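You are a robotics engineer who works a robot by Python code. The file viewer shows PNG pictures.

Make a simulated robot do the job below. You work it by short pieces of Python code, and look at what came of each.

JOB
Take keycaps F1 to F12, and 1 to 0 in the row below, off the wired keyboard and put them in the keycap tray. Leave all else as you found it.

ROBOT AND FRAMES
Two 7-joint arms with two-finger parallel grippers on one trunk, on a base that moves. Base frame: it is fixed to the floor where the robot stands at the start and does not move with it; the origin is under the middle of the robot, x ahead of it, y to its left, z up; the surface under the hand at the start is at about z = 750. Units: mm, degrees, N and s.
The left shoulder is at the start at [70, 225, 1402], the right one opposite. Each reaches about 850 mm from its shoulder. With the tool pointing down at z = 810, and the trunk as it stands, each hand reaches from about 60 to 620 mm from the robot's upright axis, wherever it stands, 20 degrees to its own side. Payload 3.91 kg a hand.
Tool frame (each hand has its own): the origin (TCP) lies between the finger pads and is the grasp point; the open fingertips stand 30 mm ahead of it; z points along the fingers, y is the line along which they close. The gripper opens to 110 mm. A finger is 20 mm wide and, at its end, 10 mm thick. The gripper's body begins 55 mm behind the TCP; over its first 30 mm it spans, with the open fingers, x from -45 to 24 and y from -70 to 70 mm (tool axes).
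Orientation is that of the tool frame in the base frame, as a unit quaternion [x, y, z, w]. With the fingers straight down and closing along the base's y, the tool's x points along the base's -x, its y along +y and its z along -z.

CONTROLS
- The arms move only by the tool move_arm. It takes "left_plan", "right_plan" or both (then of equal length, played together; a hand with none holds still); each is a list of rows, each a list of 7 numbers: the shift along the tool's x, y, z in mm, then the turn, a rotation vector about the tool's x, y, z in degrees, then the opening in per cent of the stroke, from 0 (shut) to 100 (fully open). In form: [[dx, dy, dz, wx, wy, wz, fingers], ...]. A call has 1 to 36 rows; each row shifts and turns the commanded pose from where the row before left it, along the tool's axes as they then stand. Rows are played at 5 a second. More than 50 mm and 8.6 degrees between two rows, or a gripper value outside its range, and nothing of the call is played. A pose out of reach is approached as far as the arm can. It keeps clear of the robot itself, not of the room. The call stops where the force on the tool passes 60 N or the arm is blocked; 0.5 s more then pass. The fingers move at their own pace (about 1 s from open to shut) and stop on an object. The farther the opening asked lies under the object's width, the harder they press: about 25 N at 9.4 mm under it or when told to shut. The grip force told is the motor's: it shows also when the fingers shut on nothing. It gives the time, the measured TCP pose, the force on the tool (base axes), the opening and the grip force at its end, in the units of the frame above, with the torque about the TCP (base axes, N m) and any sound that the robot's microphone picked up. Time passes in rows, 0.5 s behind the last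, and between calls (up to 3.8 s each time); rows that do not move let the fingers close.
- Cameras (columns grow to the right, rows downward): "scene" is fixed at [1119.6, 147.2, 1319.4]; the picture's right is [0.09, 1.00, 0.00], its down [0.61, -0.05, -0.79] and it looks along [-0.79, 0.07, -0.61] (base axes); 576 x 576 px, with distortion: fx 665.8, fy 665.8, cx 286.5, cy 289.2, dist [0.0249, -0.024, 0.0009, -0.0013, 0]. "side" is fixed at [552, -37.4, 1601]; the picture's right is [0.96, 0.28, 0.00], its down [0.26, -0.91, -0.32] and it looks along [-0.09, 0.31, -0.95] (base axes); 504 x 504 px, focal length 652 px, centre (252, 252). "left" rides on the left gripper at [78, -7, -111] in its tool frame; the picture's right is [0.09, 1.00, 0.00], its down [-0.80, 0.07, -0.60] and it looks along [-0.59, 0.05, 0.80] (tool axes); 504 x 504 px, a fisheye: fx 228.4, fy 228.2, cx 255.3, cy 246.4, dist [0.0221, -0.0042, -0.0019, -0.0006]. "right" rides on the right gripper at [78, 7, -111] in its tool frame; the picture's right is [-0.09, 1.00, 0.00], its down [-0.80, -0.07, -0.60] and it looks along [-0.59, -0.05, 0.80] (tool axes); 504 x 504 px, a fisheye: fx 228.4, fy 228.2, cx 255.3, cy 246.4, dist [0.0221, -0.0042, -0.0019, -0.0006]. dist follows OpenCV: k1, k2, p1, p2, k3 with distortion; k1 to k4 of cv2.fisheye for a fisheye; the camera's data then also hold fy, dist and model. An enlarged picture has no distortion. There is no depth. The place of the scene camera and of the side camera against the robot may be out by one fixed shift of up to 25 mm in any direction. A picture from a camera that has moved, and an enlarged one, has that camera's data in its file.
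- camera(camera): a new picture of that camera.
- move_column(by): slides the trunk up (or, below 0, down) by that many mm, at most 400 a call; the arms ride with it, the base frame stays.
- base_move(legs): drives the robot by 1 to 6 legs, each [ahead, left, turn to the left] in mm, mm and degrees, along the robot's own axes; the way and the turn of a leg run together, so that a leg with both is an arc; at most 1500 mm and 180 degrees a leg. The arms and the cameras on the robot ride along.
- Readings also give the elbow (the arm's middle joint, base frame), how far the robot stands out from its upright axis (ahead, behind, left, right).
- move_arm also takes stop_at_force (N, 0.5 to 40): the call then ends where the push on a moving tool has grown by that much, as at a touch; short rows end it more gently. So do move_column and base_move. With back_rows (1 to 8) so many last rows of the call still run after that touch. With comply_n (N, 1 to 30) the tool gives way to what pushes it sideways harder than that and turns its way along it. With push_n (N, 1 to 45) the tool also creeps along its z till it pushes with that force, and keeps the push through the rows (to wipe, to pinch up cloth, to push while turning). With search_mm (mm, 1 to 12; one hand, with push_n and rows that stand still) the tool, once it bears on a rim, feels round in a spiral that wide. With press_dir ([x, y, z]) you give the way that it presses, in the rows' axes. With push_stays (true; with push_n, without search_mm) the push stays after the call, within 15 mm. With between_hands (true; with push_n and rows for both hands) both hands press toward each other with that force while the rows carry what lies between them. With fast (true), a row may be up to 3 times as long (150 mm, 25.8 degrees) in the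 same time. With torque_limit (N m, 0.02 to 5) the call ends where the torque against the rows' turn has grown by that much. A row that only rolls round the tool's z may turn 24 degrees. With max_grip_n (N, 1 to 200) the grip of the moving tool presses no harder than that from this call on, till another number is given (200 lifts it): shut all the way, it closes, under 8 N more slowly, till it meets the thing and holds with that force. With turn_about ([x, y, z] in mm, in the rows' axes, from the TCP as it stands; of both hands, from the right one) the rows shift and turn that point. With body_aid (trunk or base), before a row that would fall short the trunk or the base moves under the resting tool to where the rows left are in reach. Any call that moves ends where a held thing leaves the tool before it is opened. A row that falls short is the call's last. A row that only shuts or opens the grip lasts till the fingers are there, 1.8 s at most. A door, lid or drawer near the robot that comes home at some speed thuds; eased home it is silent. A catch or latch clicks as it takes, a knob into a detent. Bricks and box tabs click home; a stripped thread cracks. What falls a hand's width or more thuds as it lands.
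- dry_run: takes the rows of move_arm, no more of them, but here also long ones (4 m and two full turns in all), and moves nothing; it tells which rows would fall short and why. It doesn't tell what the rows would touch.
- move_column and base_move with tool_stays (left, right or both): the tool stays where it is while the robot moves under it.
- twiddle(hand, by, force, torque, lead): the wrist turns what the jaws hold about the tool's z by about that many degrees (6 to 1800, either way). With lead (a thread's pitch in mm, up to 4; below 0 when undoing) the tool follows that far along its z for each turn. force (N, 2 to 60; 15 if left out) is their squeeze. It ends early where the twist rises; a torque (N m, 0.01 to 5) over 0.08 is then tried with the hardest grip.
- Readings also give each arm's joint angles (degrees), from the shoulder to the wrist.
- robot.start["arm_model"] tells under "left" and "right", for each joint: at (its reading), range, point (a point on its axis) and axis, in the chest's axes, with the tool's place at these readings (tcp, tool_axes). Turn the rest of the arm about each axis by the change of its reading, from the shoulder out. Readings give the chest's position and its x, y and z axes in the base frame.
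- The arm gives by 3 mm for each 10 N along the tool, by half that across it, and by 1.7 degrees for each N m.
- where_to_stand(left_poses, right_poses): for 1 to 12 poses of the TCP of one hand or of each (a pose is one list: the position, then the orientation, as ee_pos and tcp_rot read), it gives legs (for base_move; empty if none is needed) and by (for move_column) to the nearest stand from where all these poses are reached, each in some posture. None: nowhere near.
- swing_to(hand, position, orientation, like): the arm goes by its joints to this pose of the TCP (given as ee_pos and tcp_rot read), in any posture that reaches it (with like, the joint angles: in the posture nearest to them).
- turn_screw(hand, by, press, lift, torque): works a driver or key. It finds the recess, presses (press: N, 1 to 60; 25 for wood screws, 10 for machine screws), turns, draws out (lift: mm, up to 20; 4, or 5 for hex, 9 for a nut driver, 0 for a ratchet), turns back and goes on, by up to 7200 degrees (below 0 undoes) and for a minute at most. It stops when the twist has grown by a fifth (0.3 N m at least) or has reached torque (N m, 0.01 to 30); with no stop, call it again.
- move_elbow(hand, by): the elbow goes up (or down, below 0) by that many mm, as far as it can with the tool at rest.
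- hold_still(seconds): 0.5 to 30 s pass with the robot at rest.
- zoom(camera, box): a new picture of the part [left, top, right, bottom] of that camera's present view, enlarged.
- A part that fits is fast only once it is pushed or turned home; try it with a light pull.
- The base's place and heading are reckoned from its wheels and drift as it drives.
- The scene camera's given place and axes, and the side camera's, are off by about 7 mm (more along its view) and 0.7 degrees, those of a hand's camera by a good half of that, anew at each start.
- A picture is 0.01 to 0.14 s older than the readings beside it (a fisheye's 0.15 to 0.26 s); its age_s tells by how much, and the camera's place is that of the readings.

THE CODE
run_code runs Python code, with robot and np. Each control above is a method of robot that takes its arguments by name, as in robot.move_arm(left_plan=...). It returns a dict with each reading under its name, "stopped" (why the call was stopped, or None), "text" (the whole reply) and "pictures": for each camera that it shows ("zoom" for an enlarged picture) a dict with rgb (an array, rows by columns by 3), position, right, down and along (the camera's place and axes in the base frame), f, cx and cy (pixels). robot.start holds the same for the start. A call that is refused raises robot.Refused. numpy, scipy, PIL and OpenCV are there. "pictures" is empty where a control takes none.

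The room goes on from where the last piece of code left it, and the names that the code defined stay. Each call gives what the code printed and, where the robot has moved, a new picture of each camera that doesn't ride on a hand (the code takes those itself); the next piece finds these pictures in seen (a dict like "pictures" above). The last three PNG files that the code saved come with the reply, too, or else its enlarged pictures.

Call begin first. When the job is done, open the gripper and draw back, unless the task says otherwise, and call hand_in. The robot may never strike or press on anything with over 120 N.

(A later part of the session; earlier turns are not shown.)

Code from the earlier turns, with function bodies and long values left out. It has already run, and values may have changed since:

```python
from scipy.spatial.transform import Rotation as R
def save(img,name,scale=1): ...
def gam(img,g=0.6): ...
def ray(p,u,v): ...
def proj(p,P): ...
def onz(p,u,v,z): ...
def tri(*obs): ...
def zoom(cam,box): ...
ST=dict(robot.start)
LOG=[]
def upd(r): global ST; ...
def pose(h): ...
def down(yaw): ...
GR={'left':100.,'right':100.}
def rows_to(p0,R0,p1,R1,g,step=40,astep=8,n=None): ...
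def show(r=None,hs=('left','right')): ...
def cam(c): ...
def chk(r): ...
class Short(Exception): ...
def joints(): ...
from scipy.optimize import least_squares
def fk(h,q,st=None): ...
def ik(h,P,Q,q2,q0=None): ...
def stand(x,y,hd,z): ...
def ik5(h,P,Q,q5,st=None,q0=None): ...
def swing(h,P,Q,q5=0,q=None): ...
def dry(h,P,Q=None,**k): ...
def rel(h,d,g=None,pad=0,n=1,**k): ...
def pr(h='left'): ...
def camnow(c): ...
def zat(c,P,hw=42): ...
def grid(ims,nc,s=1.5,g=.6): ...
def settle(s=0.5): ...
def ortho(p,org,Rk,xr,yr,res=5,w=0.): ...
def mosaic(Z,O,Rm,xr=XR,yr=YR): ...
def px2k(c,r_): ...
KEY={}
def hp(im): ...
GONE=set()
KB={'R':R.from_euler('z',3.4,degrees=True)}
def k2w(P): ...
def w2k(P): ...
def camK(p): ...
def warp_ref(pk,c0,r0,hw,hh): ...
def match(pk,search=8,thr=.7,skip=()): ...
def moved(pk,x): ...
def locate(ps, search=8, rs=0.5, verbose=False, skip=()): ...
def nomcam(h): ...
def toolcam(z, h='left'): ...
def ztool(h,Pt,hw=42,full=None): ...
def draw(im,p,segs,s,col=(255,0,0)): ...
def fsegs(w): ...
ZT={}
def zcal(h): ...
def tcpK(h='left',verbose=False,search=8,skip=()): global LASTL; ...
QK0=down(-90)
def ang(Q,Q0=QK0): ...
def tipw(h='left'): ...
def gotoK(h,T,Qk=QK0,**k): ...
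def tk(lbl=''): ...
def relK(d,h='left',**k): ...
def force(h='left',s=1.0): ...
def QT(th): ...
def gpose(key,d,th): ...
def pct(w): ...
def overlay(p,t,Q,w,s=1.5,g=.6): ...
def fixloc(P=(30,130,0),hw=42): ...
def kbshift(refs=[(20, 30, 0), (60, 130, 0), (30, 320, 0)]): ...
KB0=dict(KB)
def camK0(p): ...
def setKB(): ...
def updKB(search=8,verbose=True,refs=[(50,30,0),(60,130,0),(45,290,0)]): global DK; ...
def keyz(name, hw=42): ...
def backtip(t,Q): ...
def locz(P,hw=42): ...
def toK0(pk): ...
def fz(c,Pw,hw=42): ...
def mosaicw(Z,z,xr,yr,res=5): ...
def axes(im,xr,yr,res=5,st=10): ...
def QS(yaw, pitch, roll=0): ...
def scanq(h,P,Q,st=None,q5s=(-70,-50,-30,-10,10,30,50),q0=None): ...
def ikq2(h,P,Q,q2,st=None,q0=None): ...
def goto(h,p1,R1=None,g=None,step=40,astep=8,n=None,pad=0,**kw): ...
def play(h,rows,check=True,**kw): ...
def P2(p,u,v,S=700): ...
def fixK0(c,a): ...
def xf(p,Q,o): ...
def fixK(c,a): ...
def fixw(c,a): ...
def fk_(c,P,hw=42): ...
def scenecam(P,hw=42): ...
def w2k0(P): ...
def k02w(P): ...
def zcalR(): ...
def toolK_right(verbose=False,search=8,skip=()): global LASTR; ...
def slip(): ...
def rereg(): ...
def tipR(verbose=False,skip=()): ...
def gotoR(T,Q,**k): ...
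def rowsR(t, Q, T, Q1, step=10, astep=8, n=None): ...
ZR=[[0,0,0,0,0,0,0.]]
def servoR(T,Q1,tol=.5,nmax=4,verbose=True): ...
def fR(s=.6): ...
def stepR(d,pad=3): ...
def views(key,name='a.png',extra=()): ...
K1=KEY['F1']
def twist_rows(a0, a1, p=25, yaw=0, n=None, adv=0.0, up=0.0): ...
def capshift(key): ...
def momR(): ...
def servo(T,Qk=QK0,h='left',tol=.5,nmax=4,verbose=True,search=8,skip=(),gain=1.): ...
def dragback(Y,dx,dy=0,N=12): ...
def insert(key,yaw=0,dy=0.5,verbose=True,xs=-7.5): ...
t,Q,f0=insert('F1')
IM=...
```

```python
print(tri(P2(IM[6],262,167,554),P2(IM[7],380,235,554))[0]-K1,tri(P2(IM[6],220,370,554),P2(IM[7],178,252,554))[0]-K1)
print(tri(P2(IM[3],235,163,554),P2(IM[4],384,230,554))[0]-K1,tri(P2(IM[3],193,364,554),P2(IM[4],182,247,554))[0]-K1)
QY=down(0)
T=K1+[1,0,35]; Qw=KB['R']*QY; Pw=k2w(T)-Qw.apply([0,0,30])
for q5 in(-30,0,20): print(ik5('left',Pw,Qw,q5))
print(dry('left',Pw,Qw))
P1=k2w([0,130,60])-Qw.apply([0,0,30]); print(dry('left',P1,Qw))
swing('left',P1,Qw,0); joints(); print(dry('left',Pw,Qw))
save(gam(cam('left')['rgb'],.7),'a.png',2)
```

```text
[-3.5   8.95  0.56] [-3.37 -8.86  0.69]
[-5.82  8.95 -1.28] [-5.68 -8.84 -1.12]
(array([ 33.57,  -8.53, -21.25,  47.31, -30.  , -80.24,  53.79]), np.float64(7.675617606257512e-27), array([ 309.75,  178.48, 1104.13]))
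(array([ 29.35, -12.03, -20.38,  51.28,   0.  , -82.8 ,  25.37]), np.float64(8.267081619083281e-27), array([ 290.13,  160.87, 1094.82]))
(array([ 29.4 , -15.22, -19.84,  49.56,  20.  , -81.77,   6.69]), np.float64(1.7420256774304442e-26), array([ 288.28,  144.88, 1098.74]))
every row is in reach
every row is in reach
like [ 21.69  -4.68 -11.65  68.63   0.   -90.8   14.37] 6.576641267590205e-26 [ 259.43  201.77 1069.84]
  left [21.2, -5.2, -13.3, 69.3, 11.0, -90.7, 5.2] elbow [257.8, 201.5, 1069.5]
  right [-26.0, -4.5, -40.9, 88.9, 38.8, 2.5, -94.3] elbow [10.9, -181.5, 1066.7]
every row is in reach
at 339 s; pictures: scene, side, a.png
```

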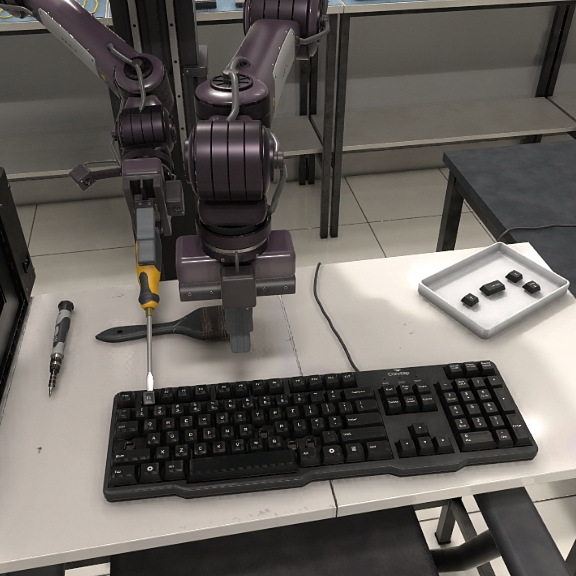

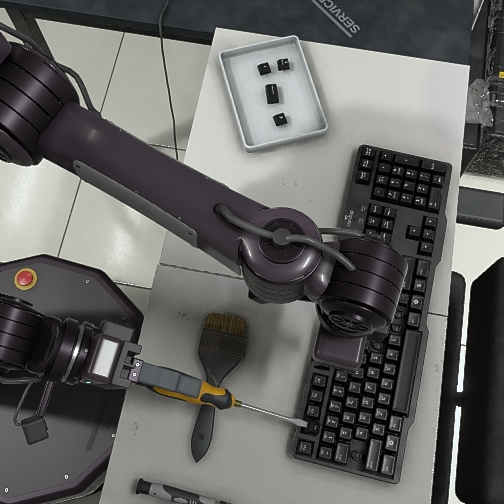

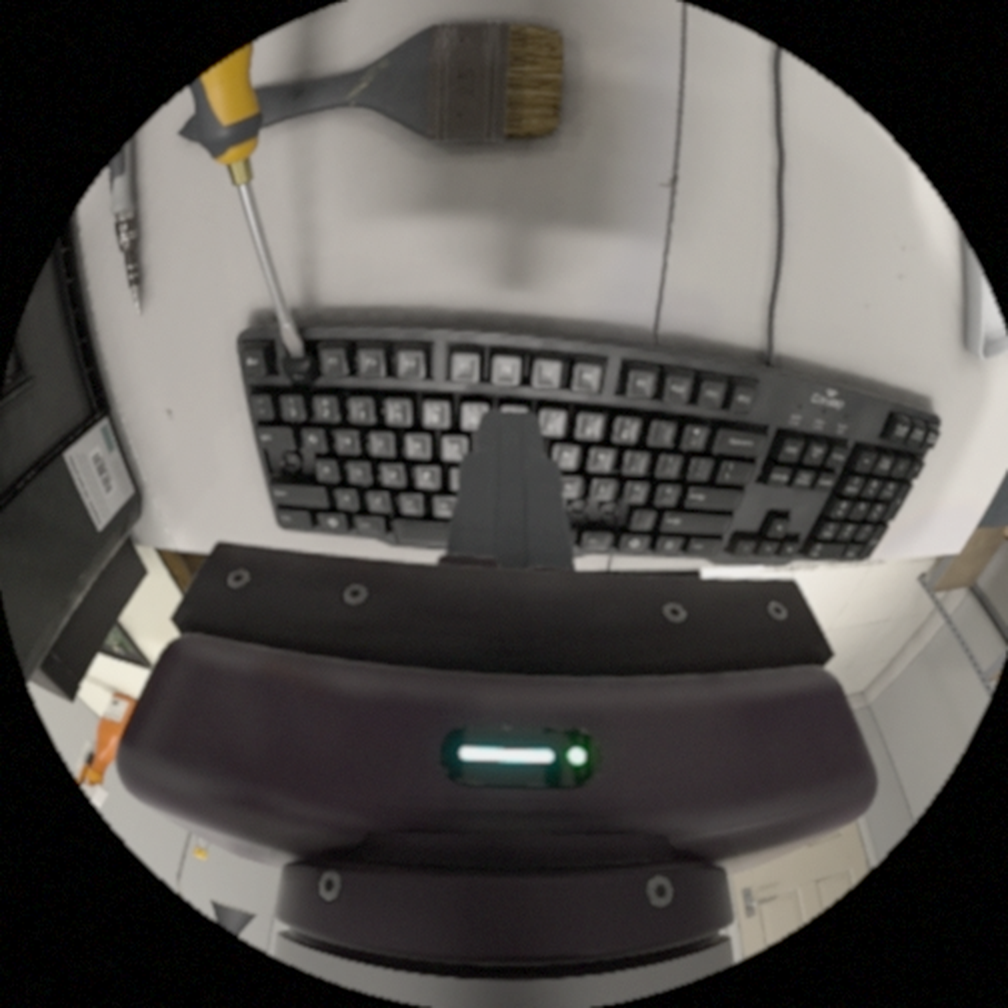

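```python
for n,a,b in [('b+',(330,205),(336,252)),('b-',(300,342),(200,263)),('f+',(430,250),(349,399)),('f-',(400,385),(208,414))]:
    X,e=tri(P2(IM[6],*a,554),P2(IM[7],*b,554));print(n,X-K1,e)
BOXES={'X':[165,70,345,250],'Y':[165,130,345,310]}
ZTS={'X':ZT['left']}
BOX=BOXES['Y']; zcal('left'); ZTS['Y']=ZT['left']
gotoK('left',K1+[1,0,30],QY,g=pct(26),pad=3,max_grip_n=200); joints()
t,Q=servo(K1+[1,0,14],QY,tol=.7,skip=('F1',)); print(len(LASTL['e']))
a=locz(K1+[0,0,-2],20)
save(grid([a,LASTL['pk'][0],zoom('right',[255-14,160-14,255+14,160+14]),fk_('scene',K1,30)],2,1.5,.45),'a.png')
```

```text
b+ [2.82 6.34 5.63] [0.278092160169452, 0.2780921601694645]
b- [ 2.74 -5.59  5.58] [0.12463738664298422, 0.12463738664297505]
f+ [12.73  6.16 -2.72] [0.3931781692869659, 0.39317816928696897]
f- [12.66 -5.94 -3.09] [0.2726490398385082, 0.27264903983852146]
  left [30.0, -10.8, -20.5, 50.1, -9.2, -81.8, 33.9] elbow [293.7, 166.7, 1096.6]
  right [-26.0, -4.5, -40.9, 88.7, 38.7, 2.6, -94.2] elbow [11.8, -182.0, 1069.5]
  tip [ 1.56 27.06 28.95] ang [ 0.06  0.25 -0.07]
  tip [ 1.39 23.88 14.3 ] ang [ 0.03  0.2  -0.15]
  tip [ 1.22 26.64 13.84] ang [ 0.    0.2  -0.15]
  tip [ 0.17 25.28 14.71] ang [-0.01  0.26 -0.16]
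  tip [ 1.69 26.29 13.69] ang [-0.03  0.25 -0.16]
11
at 347 s; pictures: scene, side, a.png
```

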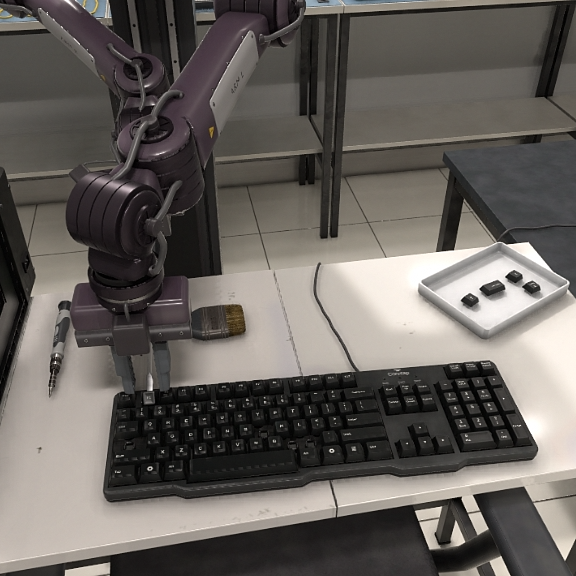

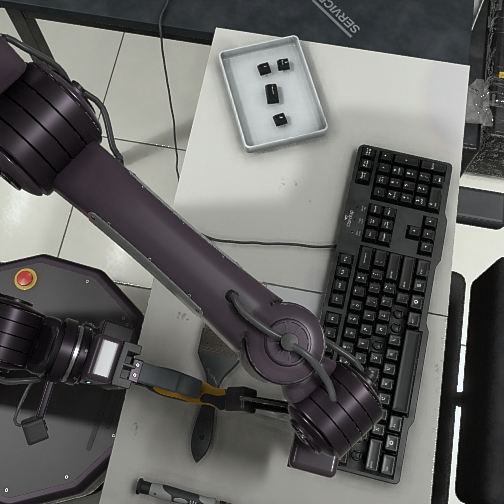

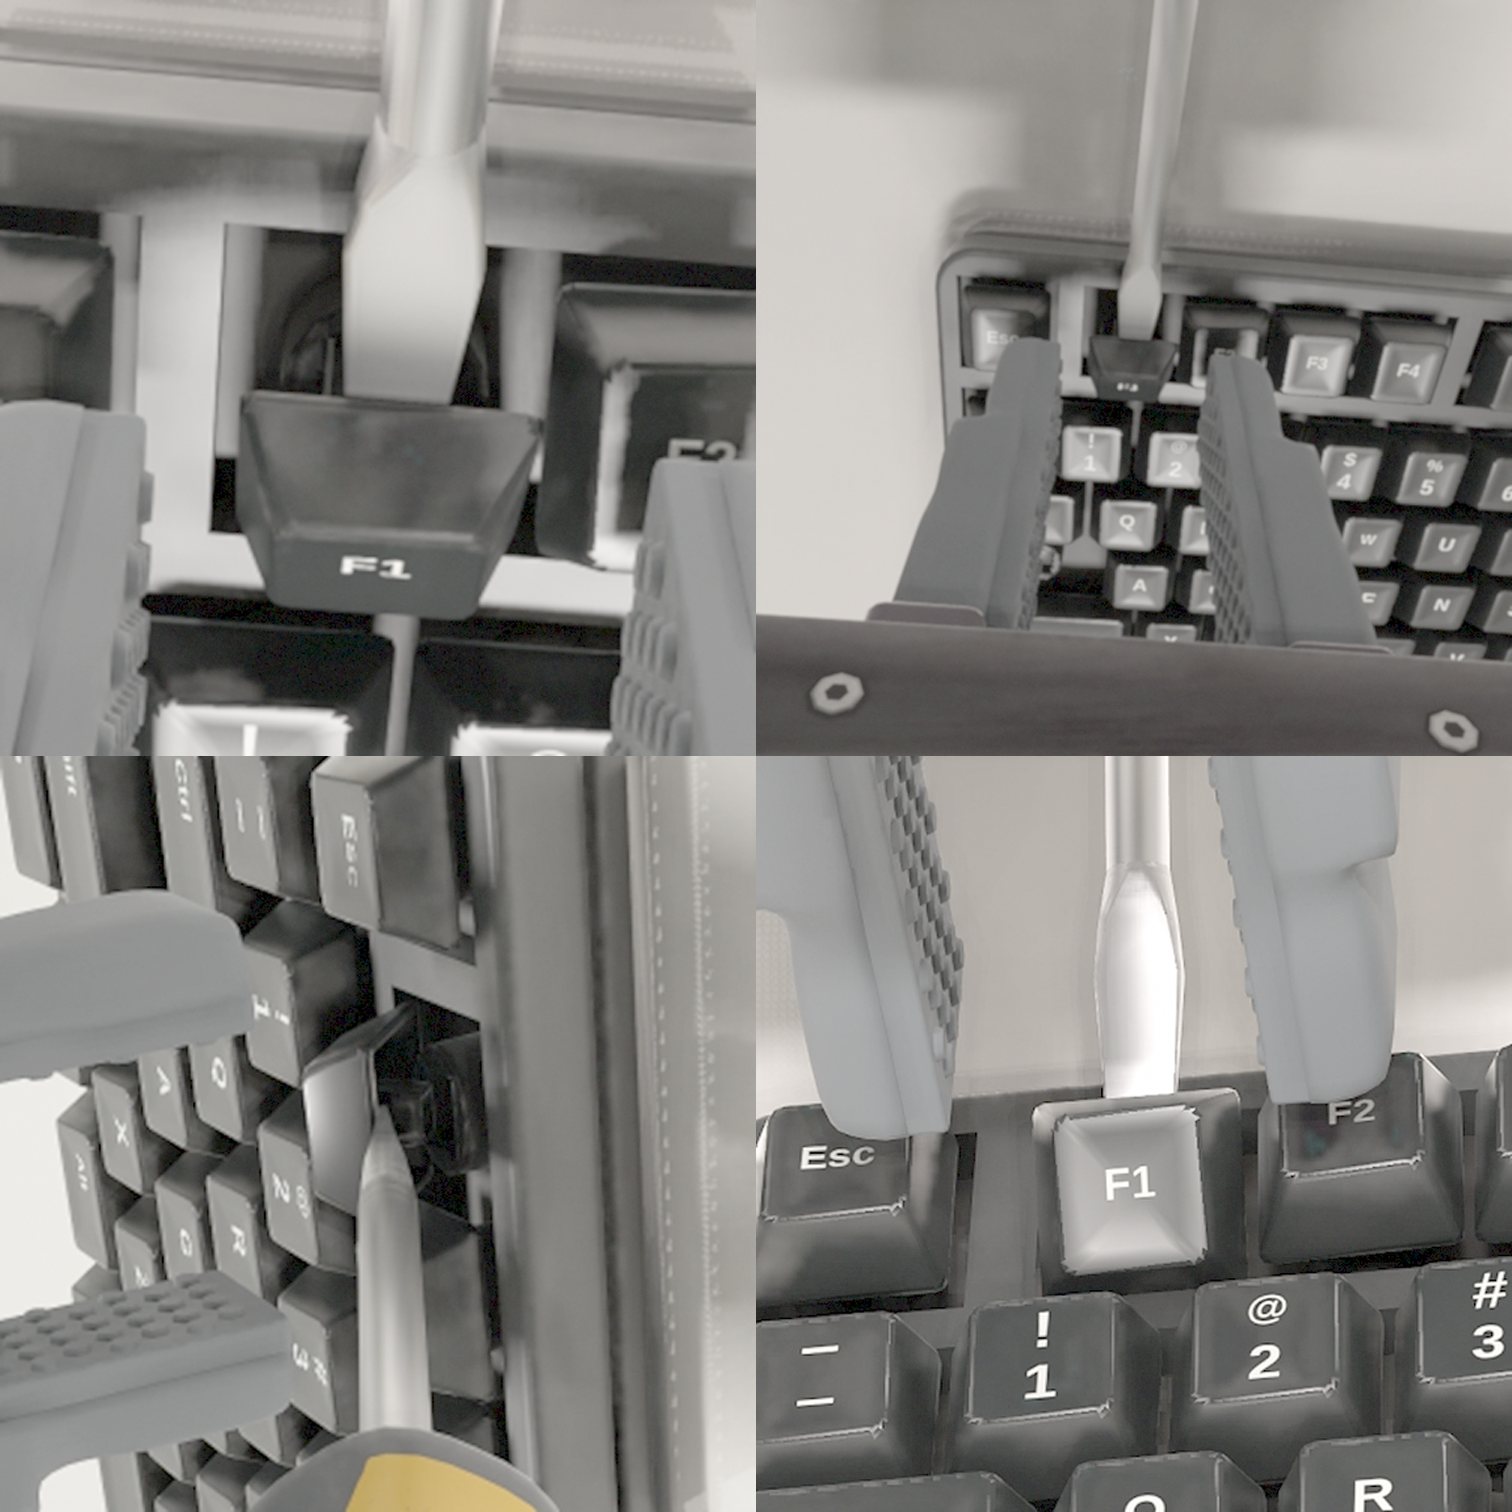

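```python
def lz(): return ztool('left',[5,0,30],26)
def rz(): return zoom('right',[255-16,160-16,255+16,160+16])
rel('left',[0,0,0],g=pct(22.5),pad=4)
t,Q=servo(K1+[1,0,4],QY,tol=np.array([1.5,.8,1.]),skip=('F1',))
t,Q=servo(K1+[1,0,.6],QY,tol=np.array([1.5,.9,.45]),skip=('F1',))
IM=[lz(),rz()]
rel('left',[0,0,0],g=pct(12),pad=8,max_grip_n=4); print('w',ST['left_gripper_width'],'g',ST['left_grasp_force'],force(s=.5)); print(ST['left_gripper_width'])
IM+=[lz(),rz()]
if ST['left_gripper_width']>13.5:
    relK([0.5,0,4],n=3,pad=2); print('w',ST['left_gripper_width'],'g',ST['left_grasp_force'])
    IM+=[lz(),rz()]
    for i in range(3): settle(2); print('w',ST['left_gripper_width'],'g',ST['left_grasp_force'])
    IM+=[lz(),rz()]
save(grid(IM,4,.95,.5),'a.png')
```

```text
tip [ 1.85 26.35 13.57] ang [ 0.05  0.43 -0.12]
  tip [ 1.07 25.27  4.14] ang [-0.02  0.38 -0.13]
  tip [ 1.07 25.27  4.14] ang [-0.03  0.38 -0.14]
  tip [ 0.2  25.71  1.25] ang [ 0.03  0.41 -0.12]
  tip [ 1.88 25.58  0.15] ang [-0.    0.4  -0.14]
  tip [ 0.95 25.79  0.98] ang [ 0.03  0.45 -0.11]
w 13.6 g 2.6 [-0.28 -0.34  2.32]
13.6
  !! stopped in row 5 (left hand): the held thing left the tool; the commanded pose is now the measured one
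w 11.7 g 0.2
w 11.7 g 0.0
w 11.7 g 0.7
w 11.7 g 0.2
at 364 s; pictures: scene, side, a.png
```

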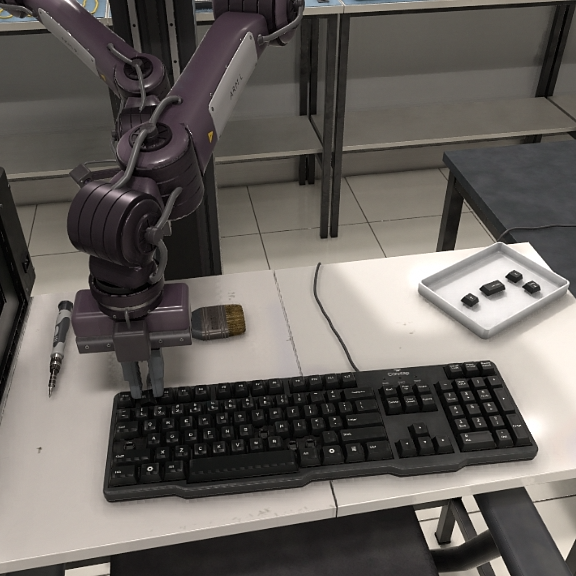

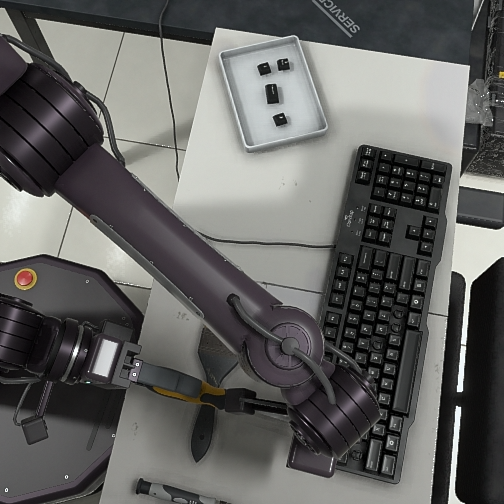

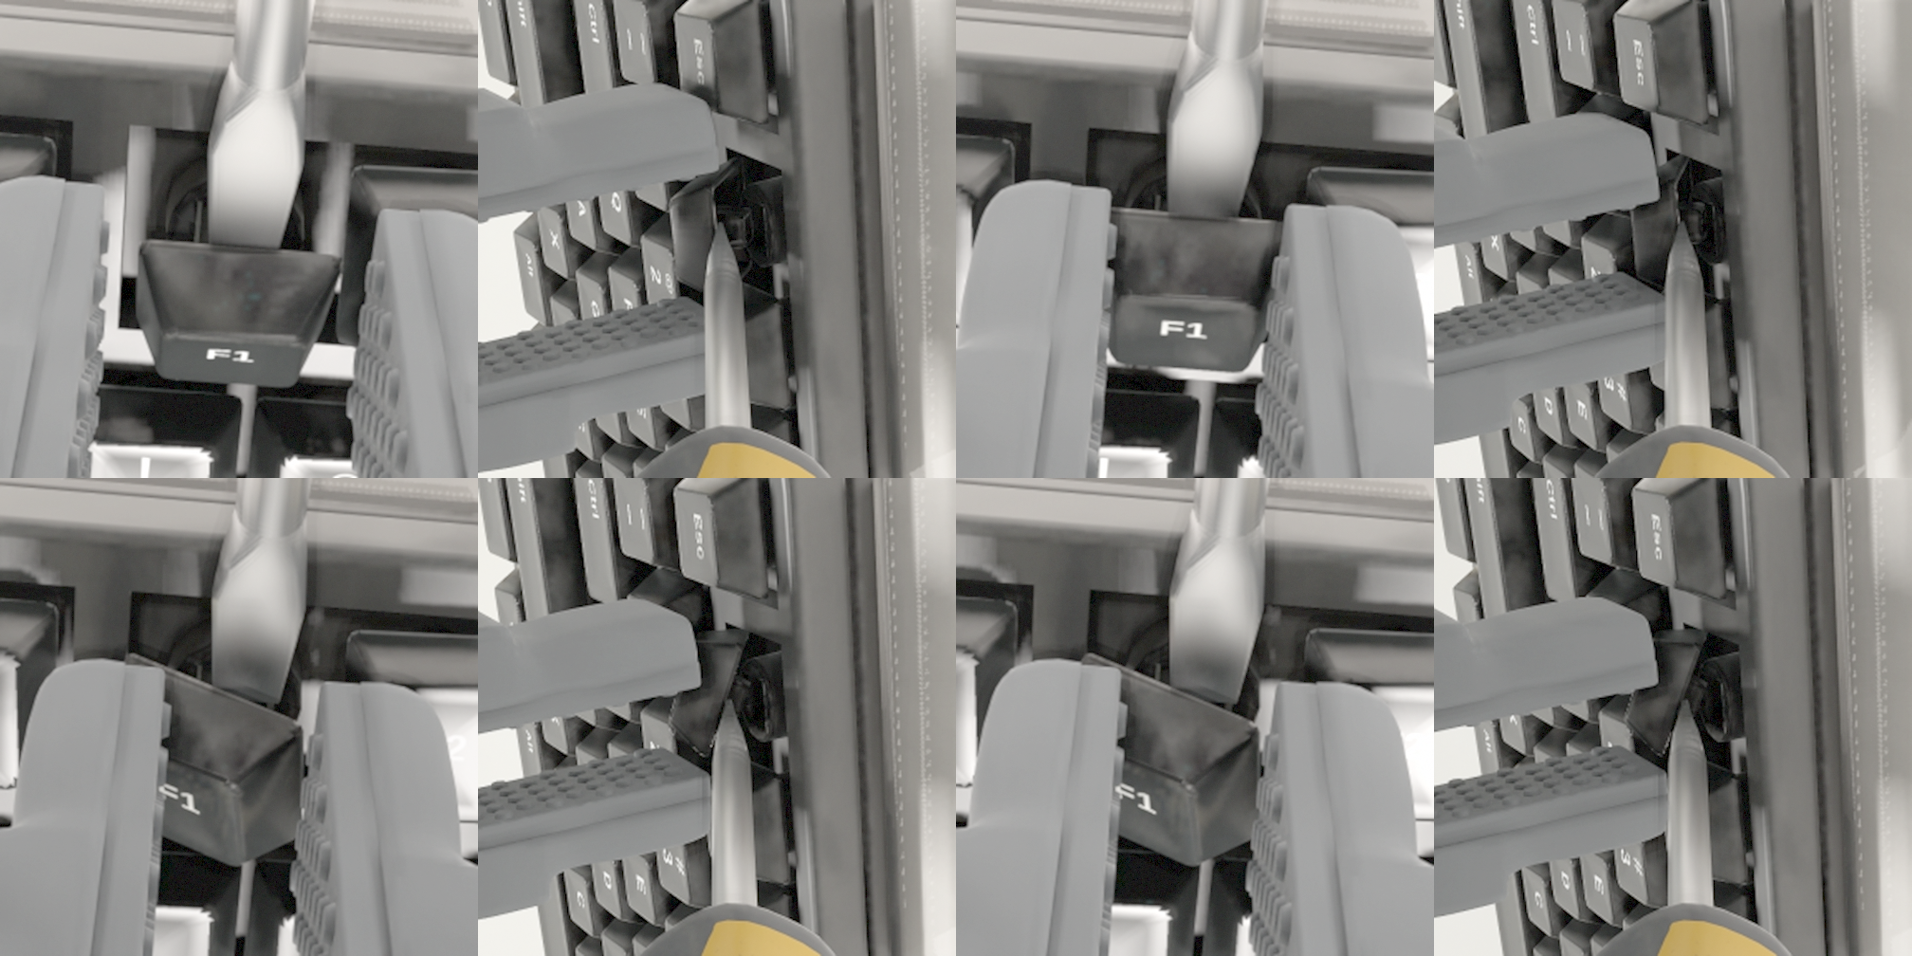

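```python
rel('left',[0,0,0],g=pct(30),pad=3); relK([0,0,15],pad=2); a=locz(K1+[3,0,-2],22)
relK([0,90,25],n=3,pad=2); updKB()
IM=[a,rz(),fk_('side',K1,20),fk_('scene',K1,22)]
print(tipR(skip=('F1',))[0]-K1)
save(grid(IM,2,1.5,.45),'a.png')
```

```text
kb: n 43 res 0.02 step [ 0.27 -0.04  0.04] total [-4.79  0.31 -1.45]
[-3.34  1.02  0.59]
at 367 s; pictures: scene, side, a.png
```

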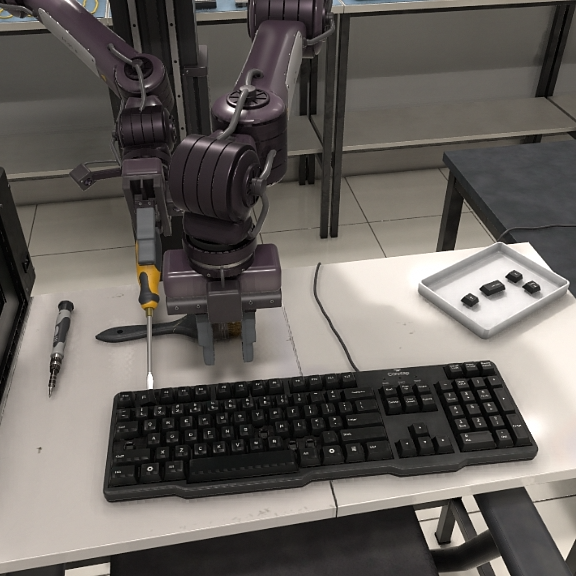

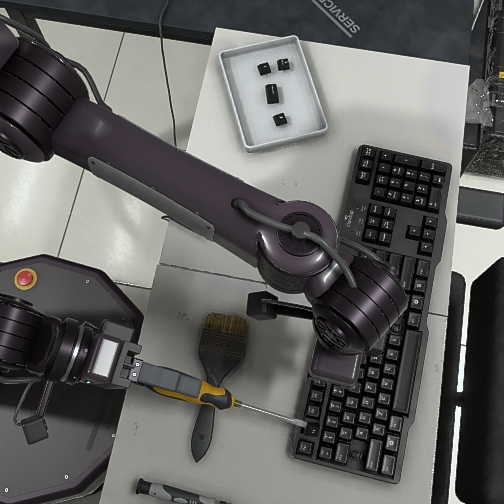

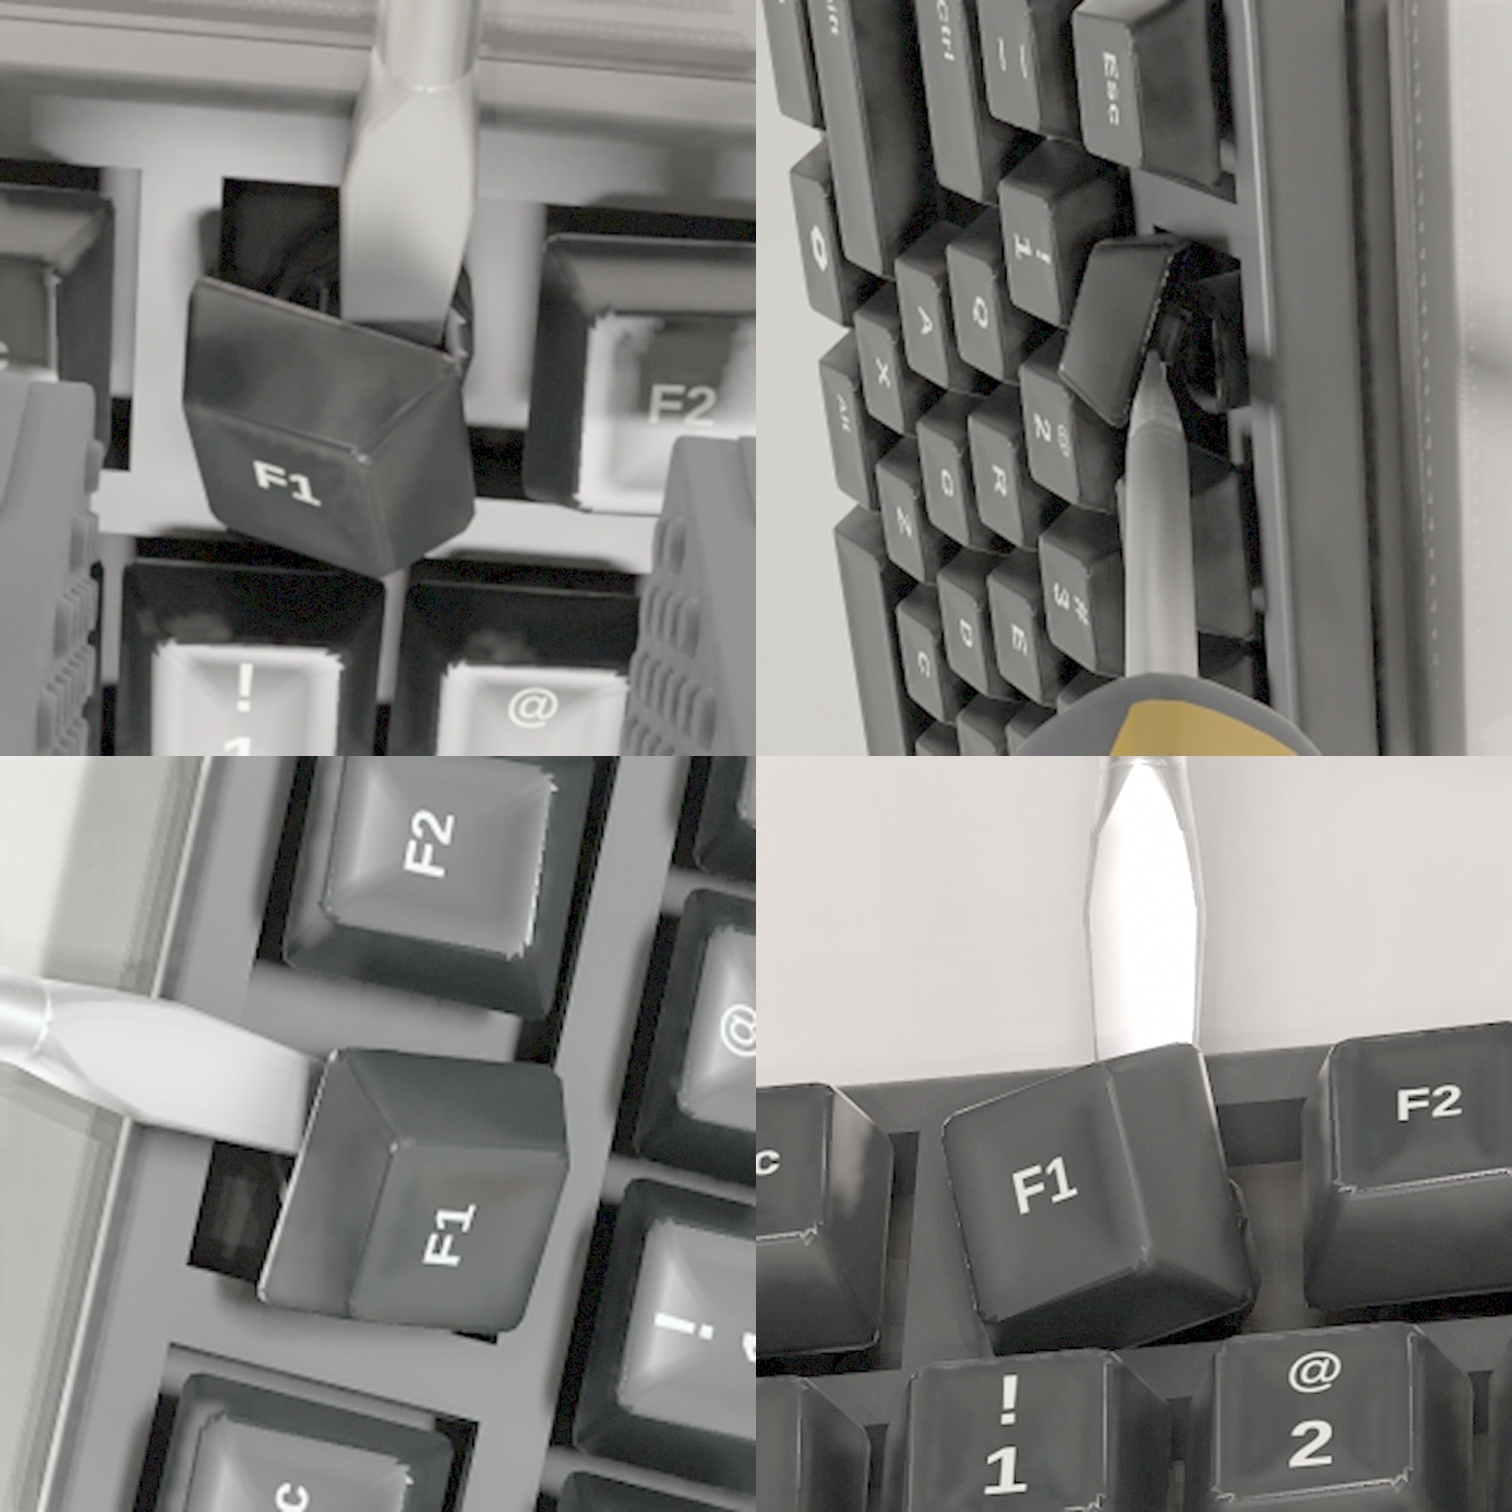

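```python
CAP={'tb-':(-6.9,-6.1,0),'tb+':(-6.9,6.1,0),'tf+':(6.6,6.1,0),'tf-':(6.6,-6.1,0),'bb-':(-8.6,-8.9,-7),'bb+':(-8.6,8.9,-7),'bf+':(9.2,8.9,-7),'bf-':(9.2,-8.9,-7)}
CAP={k:np.array(v,float) for k,v in CAP.items()}
def fitcap(obs,x0,S=756):
    def f(x):
        o=[]
        for p,d in obs:
            s=S/p['rgb'].shape[0]
            P=np.array([R.from_rotvec(x[3:]).apply(CAP[k])+x[:3] for k in d]);uv=(np.array(list(d.values()))+.5)/s-.5
            o.append(((proj(p,P)-uv)*np.linalg.norm(P-p['position'],axis=1)[:,None]/p['f']).ravel())
        return np.concatenate(o)
    s=least_squares(f,x0,loss='soft_l1',f_scale=.3);print('rms',np.sqrt(np.mean(f(s.x)**2)).round(2));return s.x
def capP(x,K=0): return {k:(R.from_rotvec(x[3:]).apply(v)+x[:3]-K).round(1) for k,v in CAP.items()}
x=fitcap([(IM[0],{'bb-':(197,277),'bb+':(458,352),'tb-':(186,408),'tb+':(368,462),'tf+':(385,577),'tf-':(222,520),'bf+':(473,520)}),
 (IM[2],{'bb+':(330,292),'bb-':(260,548),'tb+':(394,385),'tb-':(348,562),'tf+':(569,408),'tf-':(520,576),'bf+':(560,312)}),
 (IM[3],{'tb-':(188,356),'tb+':(352,308),'tf+':(388,496),'tf-':(228,568),'bb+':(443,286),'bf+':(503,545)})],np.r_[K1+[7,-3,2],.3,.6,0])
for k,v in capP(x,K1).items(): print(k,v)
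print(R.from_rotvec(x[3:]).as_matrix())
```

```text
rms 0.35
tb- [  0.  -11.6   2.5]
tb+ [ 0.5 -0.4  7.3]
tf+ [12.1  1.9  0.8]
tf- [11.6 -9.3 -4.1]
bb- [ -5.1 -12.   -3.3]
bb+ [-4.4  4.4  3.7]
bf+ [10.9  7.4 -4.9]
bf- [ 10.2  -9.  -11.9]
[[ 0.86  0.04  0.51]
 [ 0.17  0.92 -0.36]
 [-0.48  0.39  0.78]]
at 367 s; pictures: none, as the robot has not moved
```

```python
Qg=down(11); C=K1+[2.5,-2.7,0]
gotoK('left',C+[0,0,25],Qg,g=pct(22.5),pad=3,max_grip_n=200)
t,Q=servo(C+[0,0,10],Qg,tol=np.array([1.5,1.,1.5]),skip=('F1',))
t,Q=servo(C+[0,0,.3],Qg,tol=np.array([1.8,1.1,.45]),skip=('F1',),gain=.9)
IM=[lz(),rz()]
rel('left',[0,0,0],g=pct(13),pad=8,max_grip_n=4); print('w',ST['left_gripper_width'],'g',ST['left_grasp_force'],force(s=.5)); print(ST['left_gripper_width'])
IM+=[lz(),rz()]
if ST['left_gripper_width']>15:
    relK([0.5,0,4],n=3,pad=2); print('w',ST['left_gripper_width'],'g',ST['left_grasp_force'])
    IM+=[lz(),rz()]
    for i in range(3): settle(2); print('w',ST['left_gripper_width'],'g',ST['left_grasp_force'])
    IM+=[lz(),rz()]
save(grid(IM,4,.95,.5),'a.png')
```

```text
tip [ 2.18 24.13 24.7 ] ang [ 0.06 -0.23 -0.23]
  tip [ 3.29 21.71 10.55] ang [-0.06 -0.25 -0.39]
  tip [ 3.1  23.53  8.37] ang [-0.05 -0.35 -0.41]
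  tip [ 3.04 23.1  10.89] ang [-0.04 -0.26 -0.37]
  tip [ 3.03 23.09 10.91] ang [-0.05 -0.26 -0.37]
  tip [ 1.89 23.05  1.12] ang [-0.03 -0.28 -0.39]
  tip [ 2.39 23.12  0.05] ang [-0.04 -0.3  -0.39]
w 17.2 g 4.1 [ 0.06  0.28 -0.29]
17.2
w 17.2 g 3.3
w 17.2 g 3.5
w 17.2 g 3.1
w 17.2 g 3.3
at 386 s; pictures: scene, side, a.png
```

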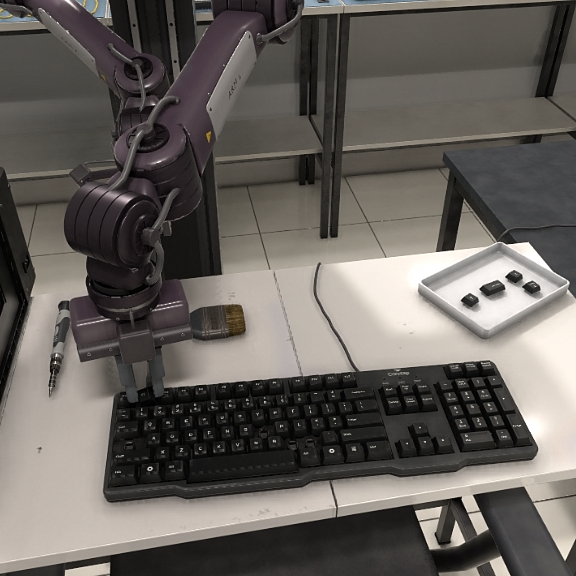

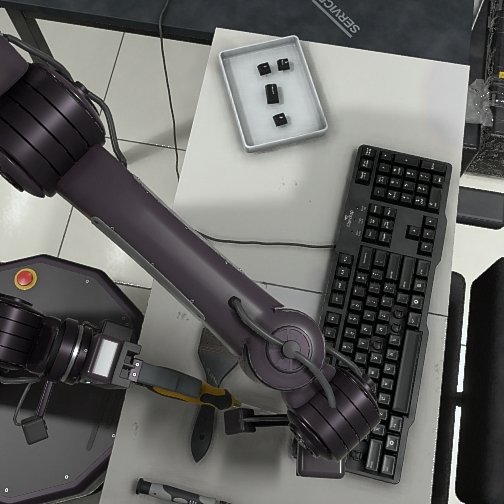

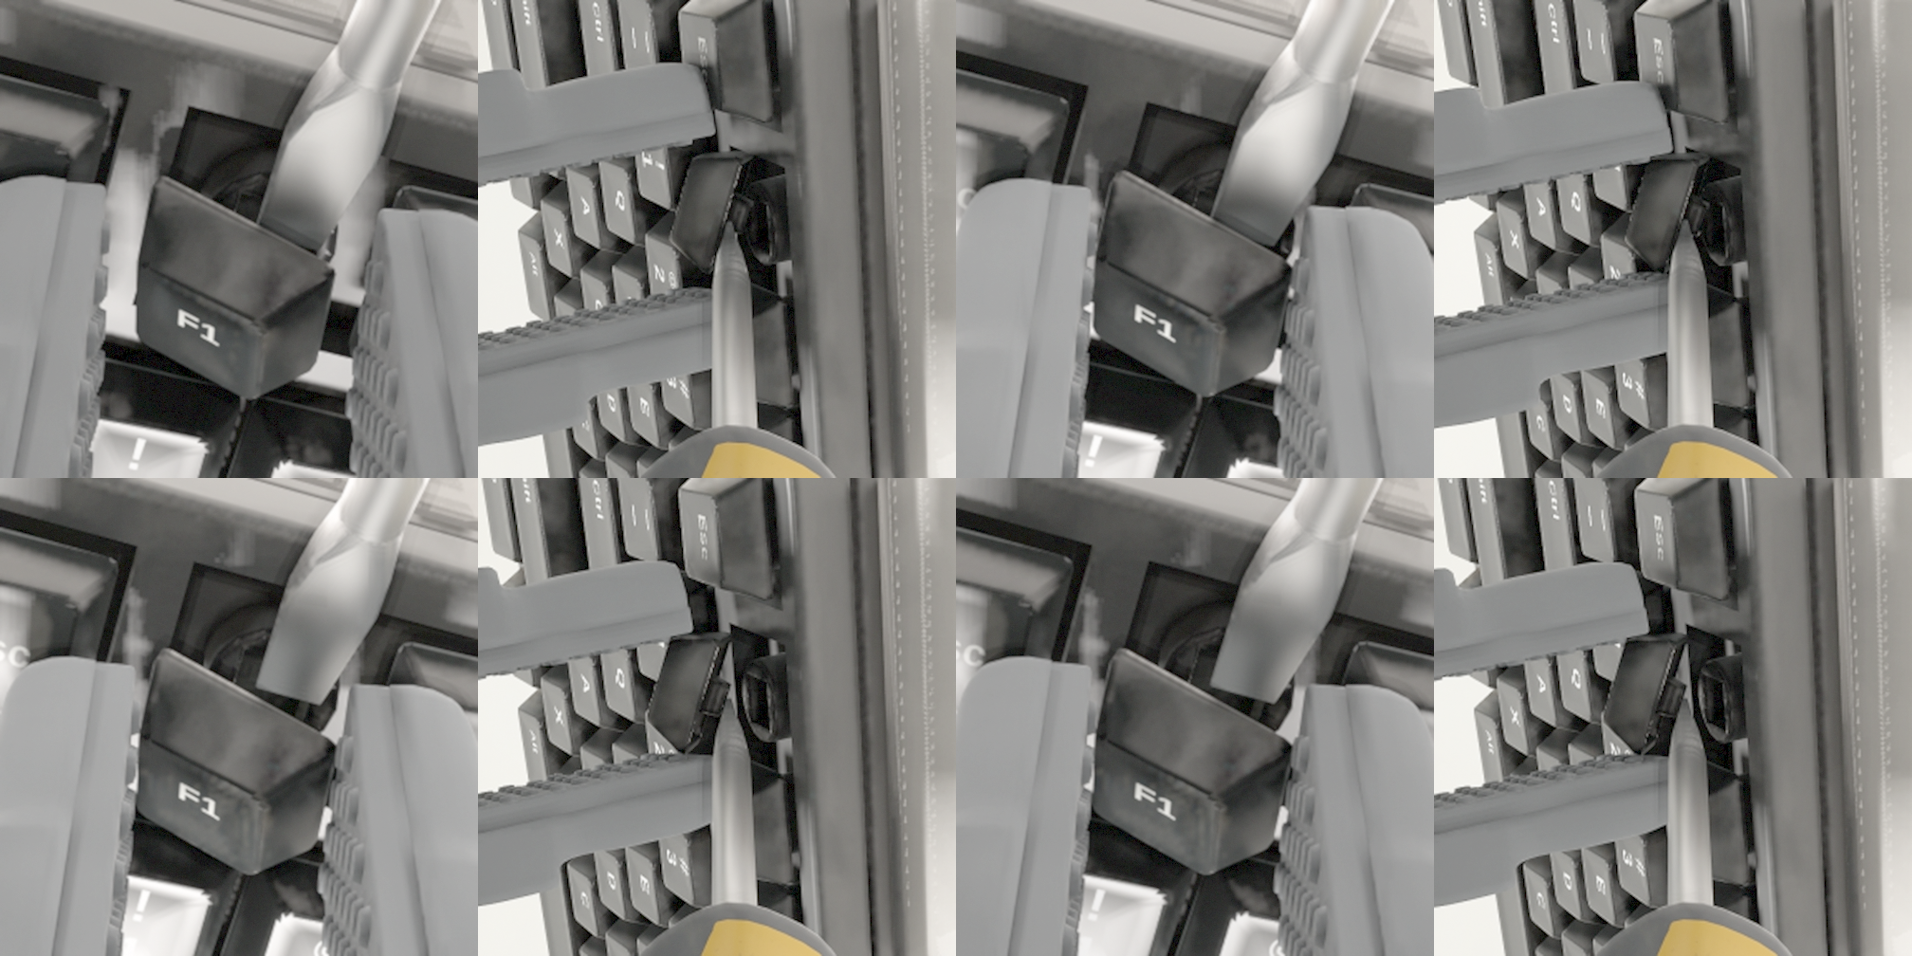

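```python
GONE.add('F1')
relK([0,0,35],n=4,pad=1); print(ST['left_gripper_width'])
t,Q=tipR(); play('right',rowsR(t,Q,KEY['F2']+[-30,0,8],QS(0,25),step=15)+ZR*1)
TZ=[fz('side',[x,y,755],48) for x,y in((410,400),(480,380),(410,490),(480,470))]
TS=[fz('scene',[x,y,755],60) for x,y in((440,400),(440,490))]
xr=(345,545);yr=(330,560)
a=axes(mosaicw(TZ,760,xr,yr,4),xr,yr,4);b=axes(mosaicw(TS,760,xr,yr,4),xr,yr,4)
save(np.hstack([a,b]),'a.png')
```

```text
17.2
at 388 s; pictures: scene, side, a.png
```

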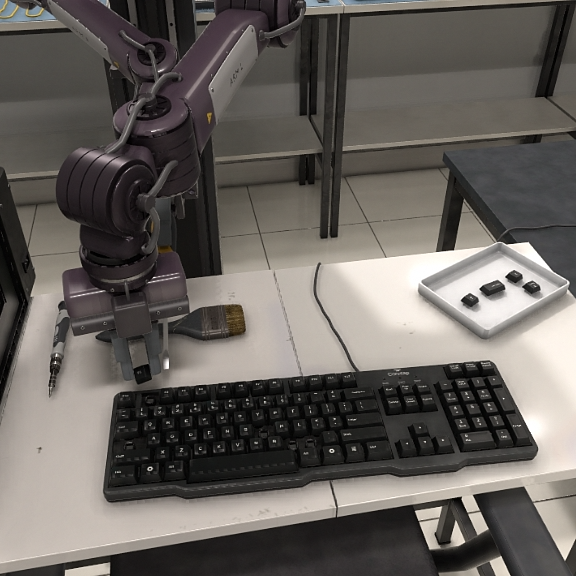

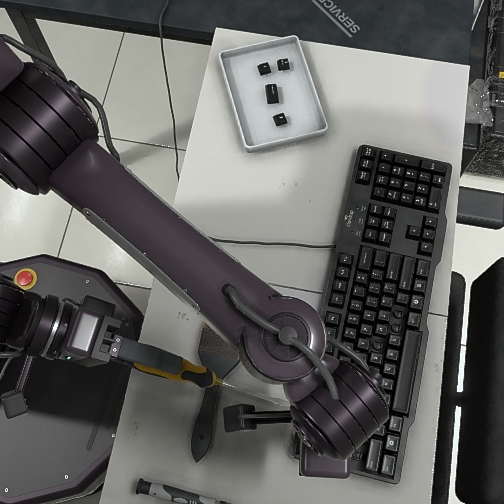

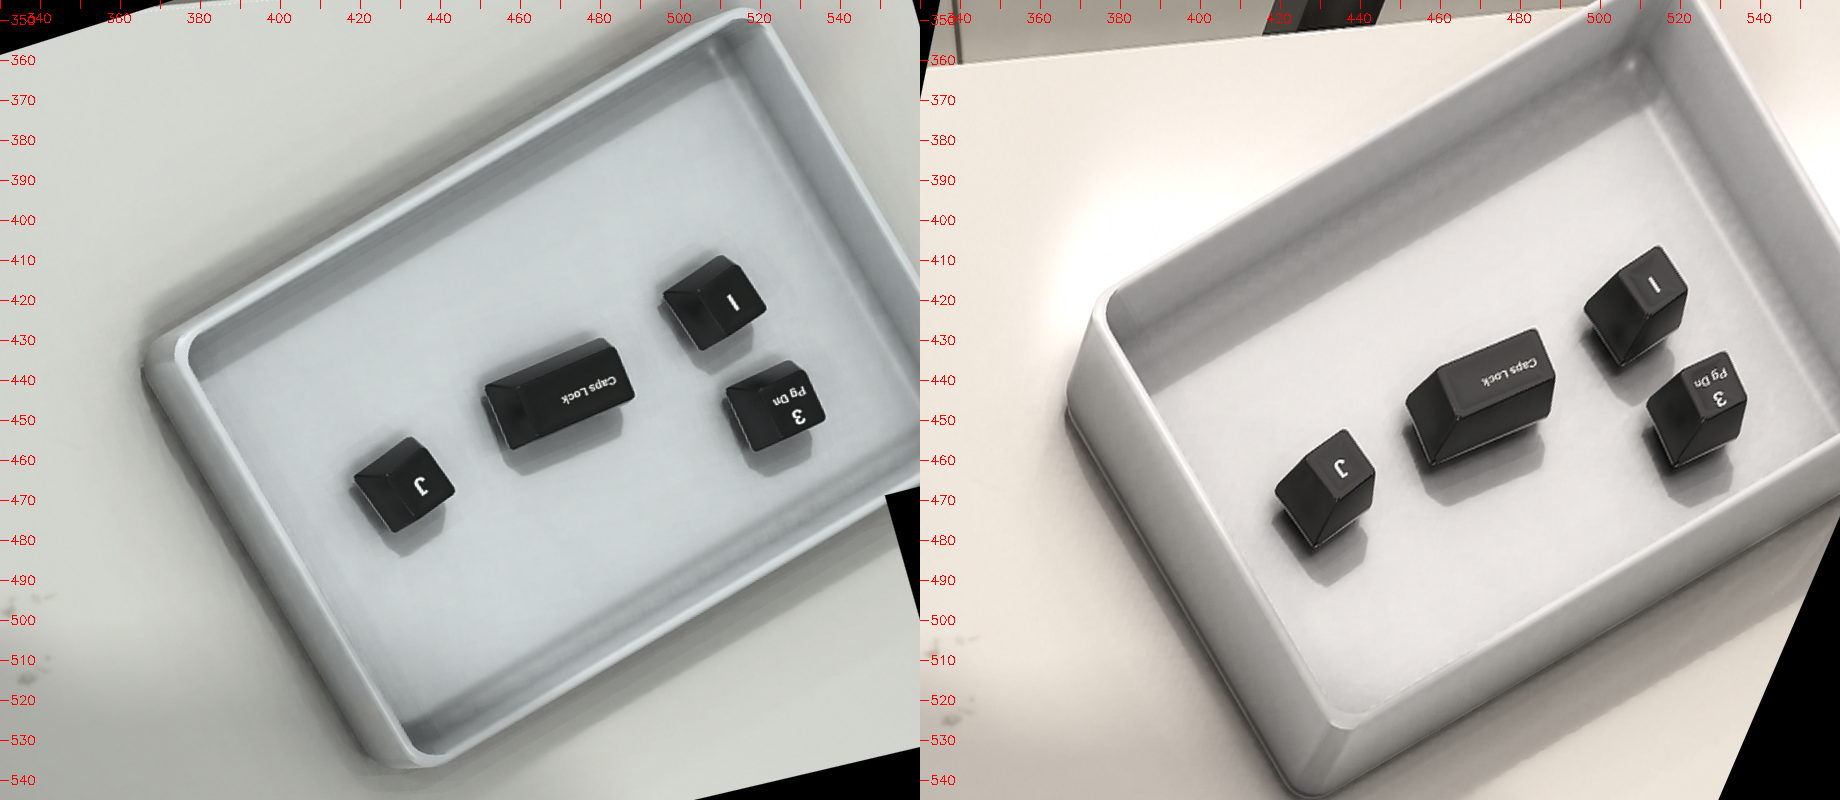

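```python
TA=w2k0([433.5,369.8,753.2]); TU=KB0['R'].inv().apply([-.502,.865,0]); TV=KB0['R'].inv().apply([.865,.502,0])
def tray(u,v,h=0): return k02w(TA+u*TU+v*TV+[0,0,h])
def trayyaw(): d=KB0['R'].apply(TV); return np.degrees(np.arctan2(d[1],d[0]))
def path(h,wps,g=None,step=30,astep=6,pad=0,**kw):
    p,Q=pose(h);rows=[];g=GR[h] if g is None else g
    for P,Q1 in wps:
        Q1=Q if Q1 is None else Q1; rows+=rows_to(p,Q,P,Q1,g,step,astep);p,Q=np.array(P,float),Q1
    rows+=[[0,0,0,0,0,0,float(g)]]*pad
    for i in range(0,len(rows),36): r=play(h,rows[i:i+36],**kw)
    return r
def trayview(hw=75): return fz('side',tray(82,59,5),hw)
def deliver(u,v,hang=12,yaw=0,extra=.7):
    # u,v: place of the fingertip centre
    Q=down(trayyaw()+yaw); p,Q0=pose('left'); up=np.array([0,0,30.])
    w0=ST['left_gripper_width']
    P1=np.array([p[0],max(p[1]+60,min(p[1]+100,330)),max(p[2],842)])
    path('left',[(P1,Q0),(tray(u,v,45)+up,Q)],pad=2); settle()
    if ST['left_gripper_width']<w0-2.5: raise Short('lost the cap')
    goto('left',tray(u,v,hang+extra)+up,Q,step=8,pad=3); print('at tray',tipw()-tray(u,v),ST['left_ft_force'],ST['left_gripper_width'])
    rel('left',[0,0,0],g=pct(w0+6),pad=5)
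    rel('left',[0,0,40],n=3,pad=1); joints()
deliver(139,14,12)
save(grid([ztool('left',[5,0,65],60),fz('scene',tray(82,59,5),85)],2,1.6,.7),'a.png')
```

```text
at tray [ 1.58  0.07 13.1 ] [-0.1, -0.3, 0.4] 16.9
  left [-0.9, -2.2, 54.7, 93.2, -35.3, -90.7, 10.8] elbow [135.6, 235.9, 1043.4]
  right [-29.1, -5.7, -44.0, 89.7, 41.7, 4.4, -96.4] elbow [-2.6, -175.9, 1075.4]
at 398 s; pictures: scene, side, a.png
```

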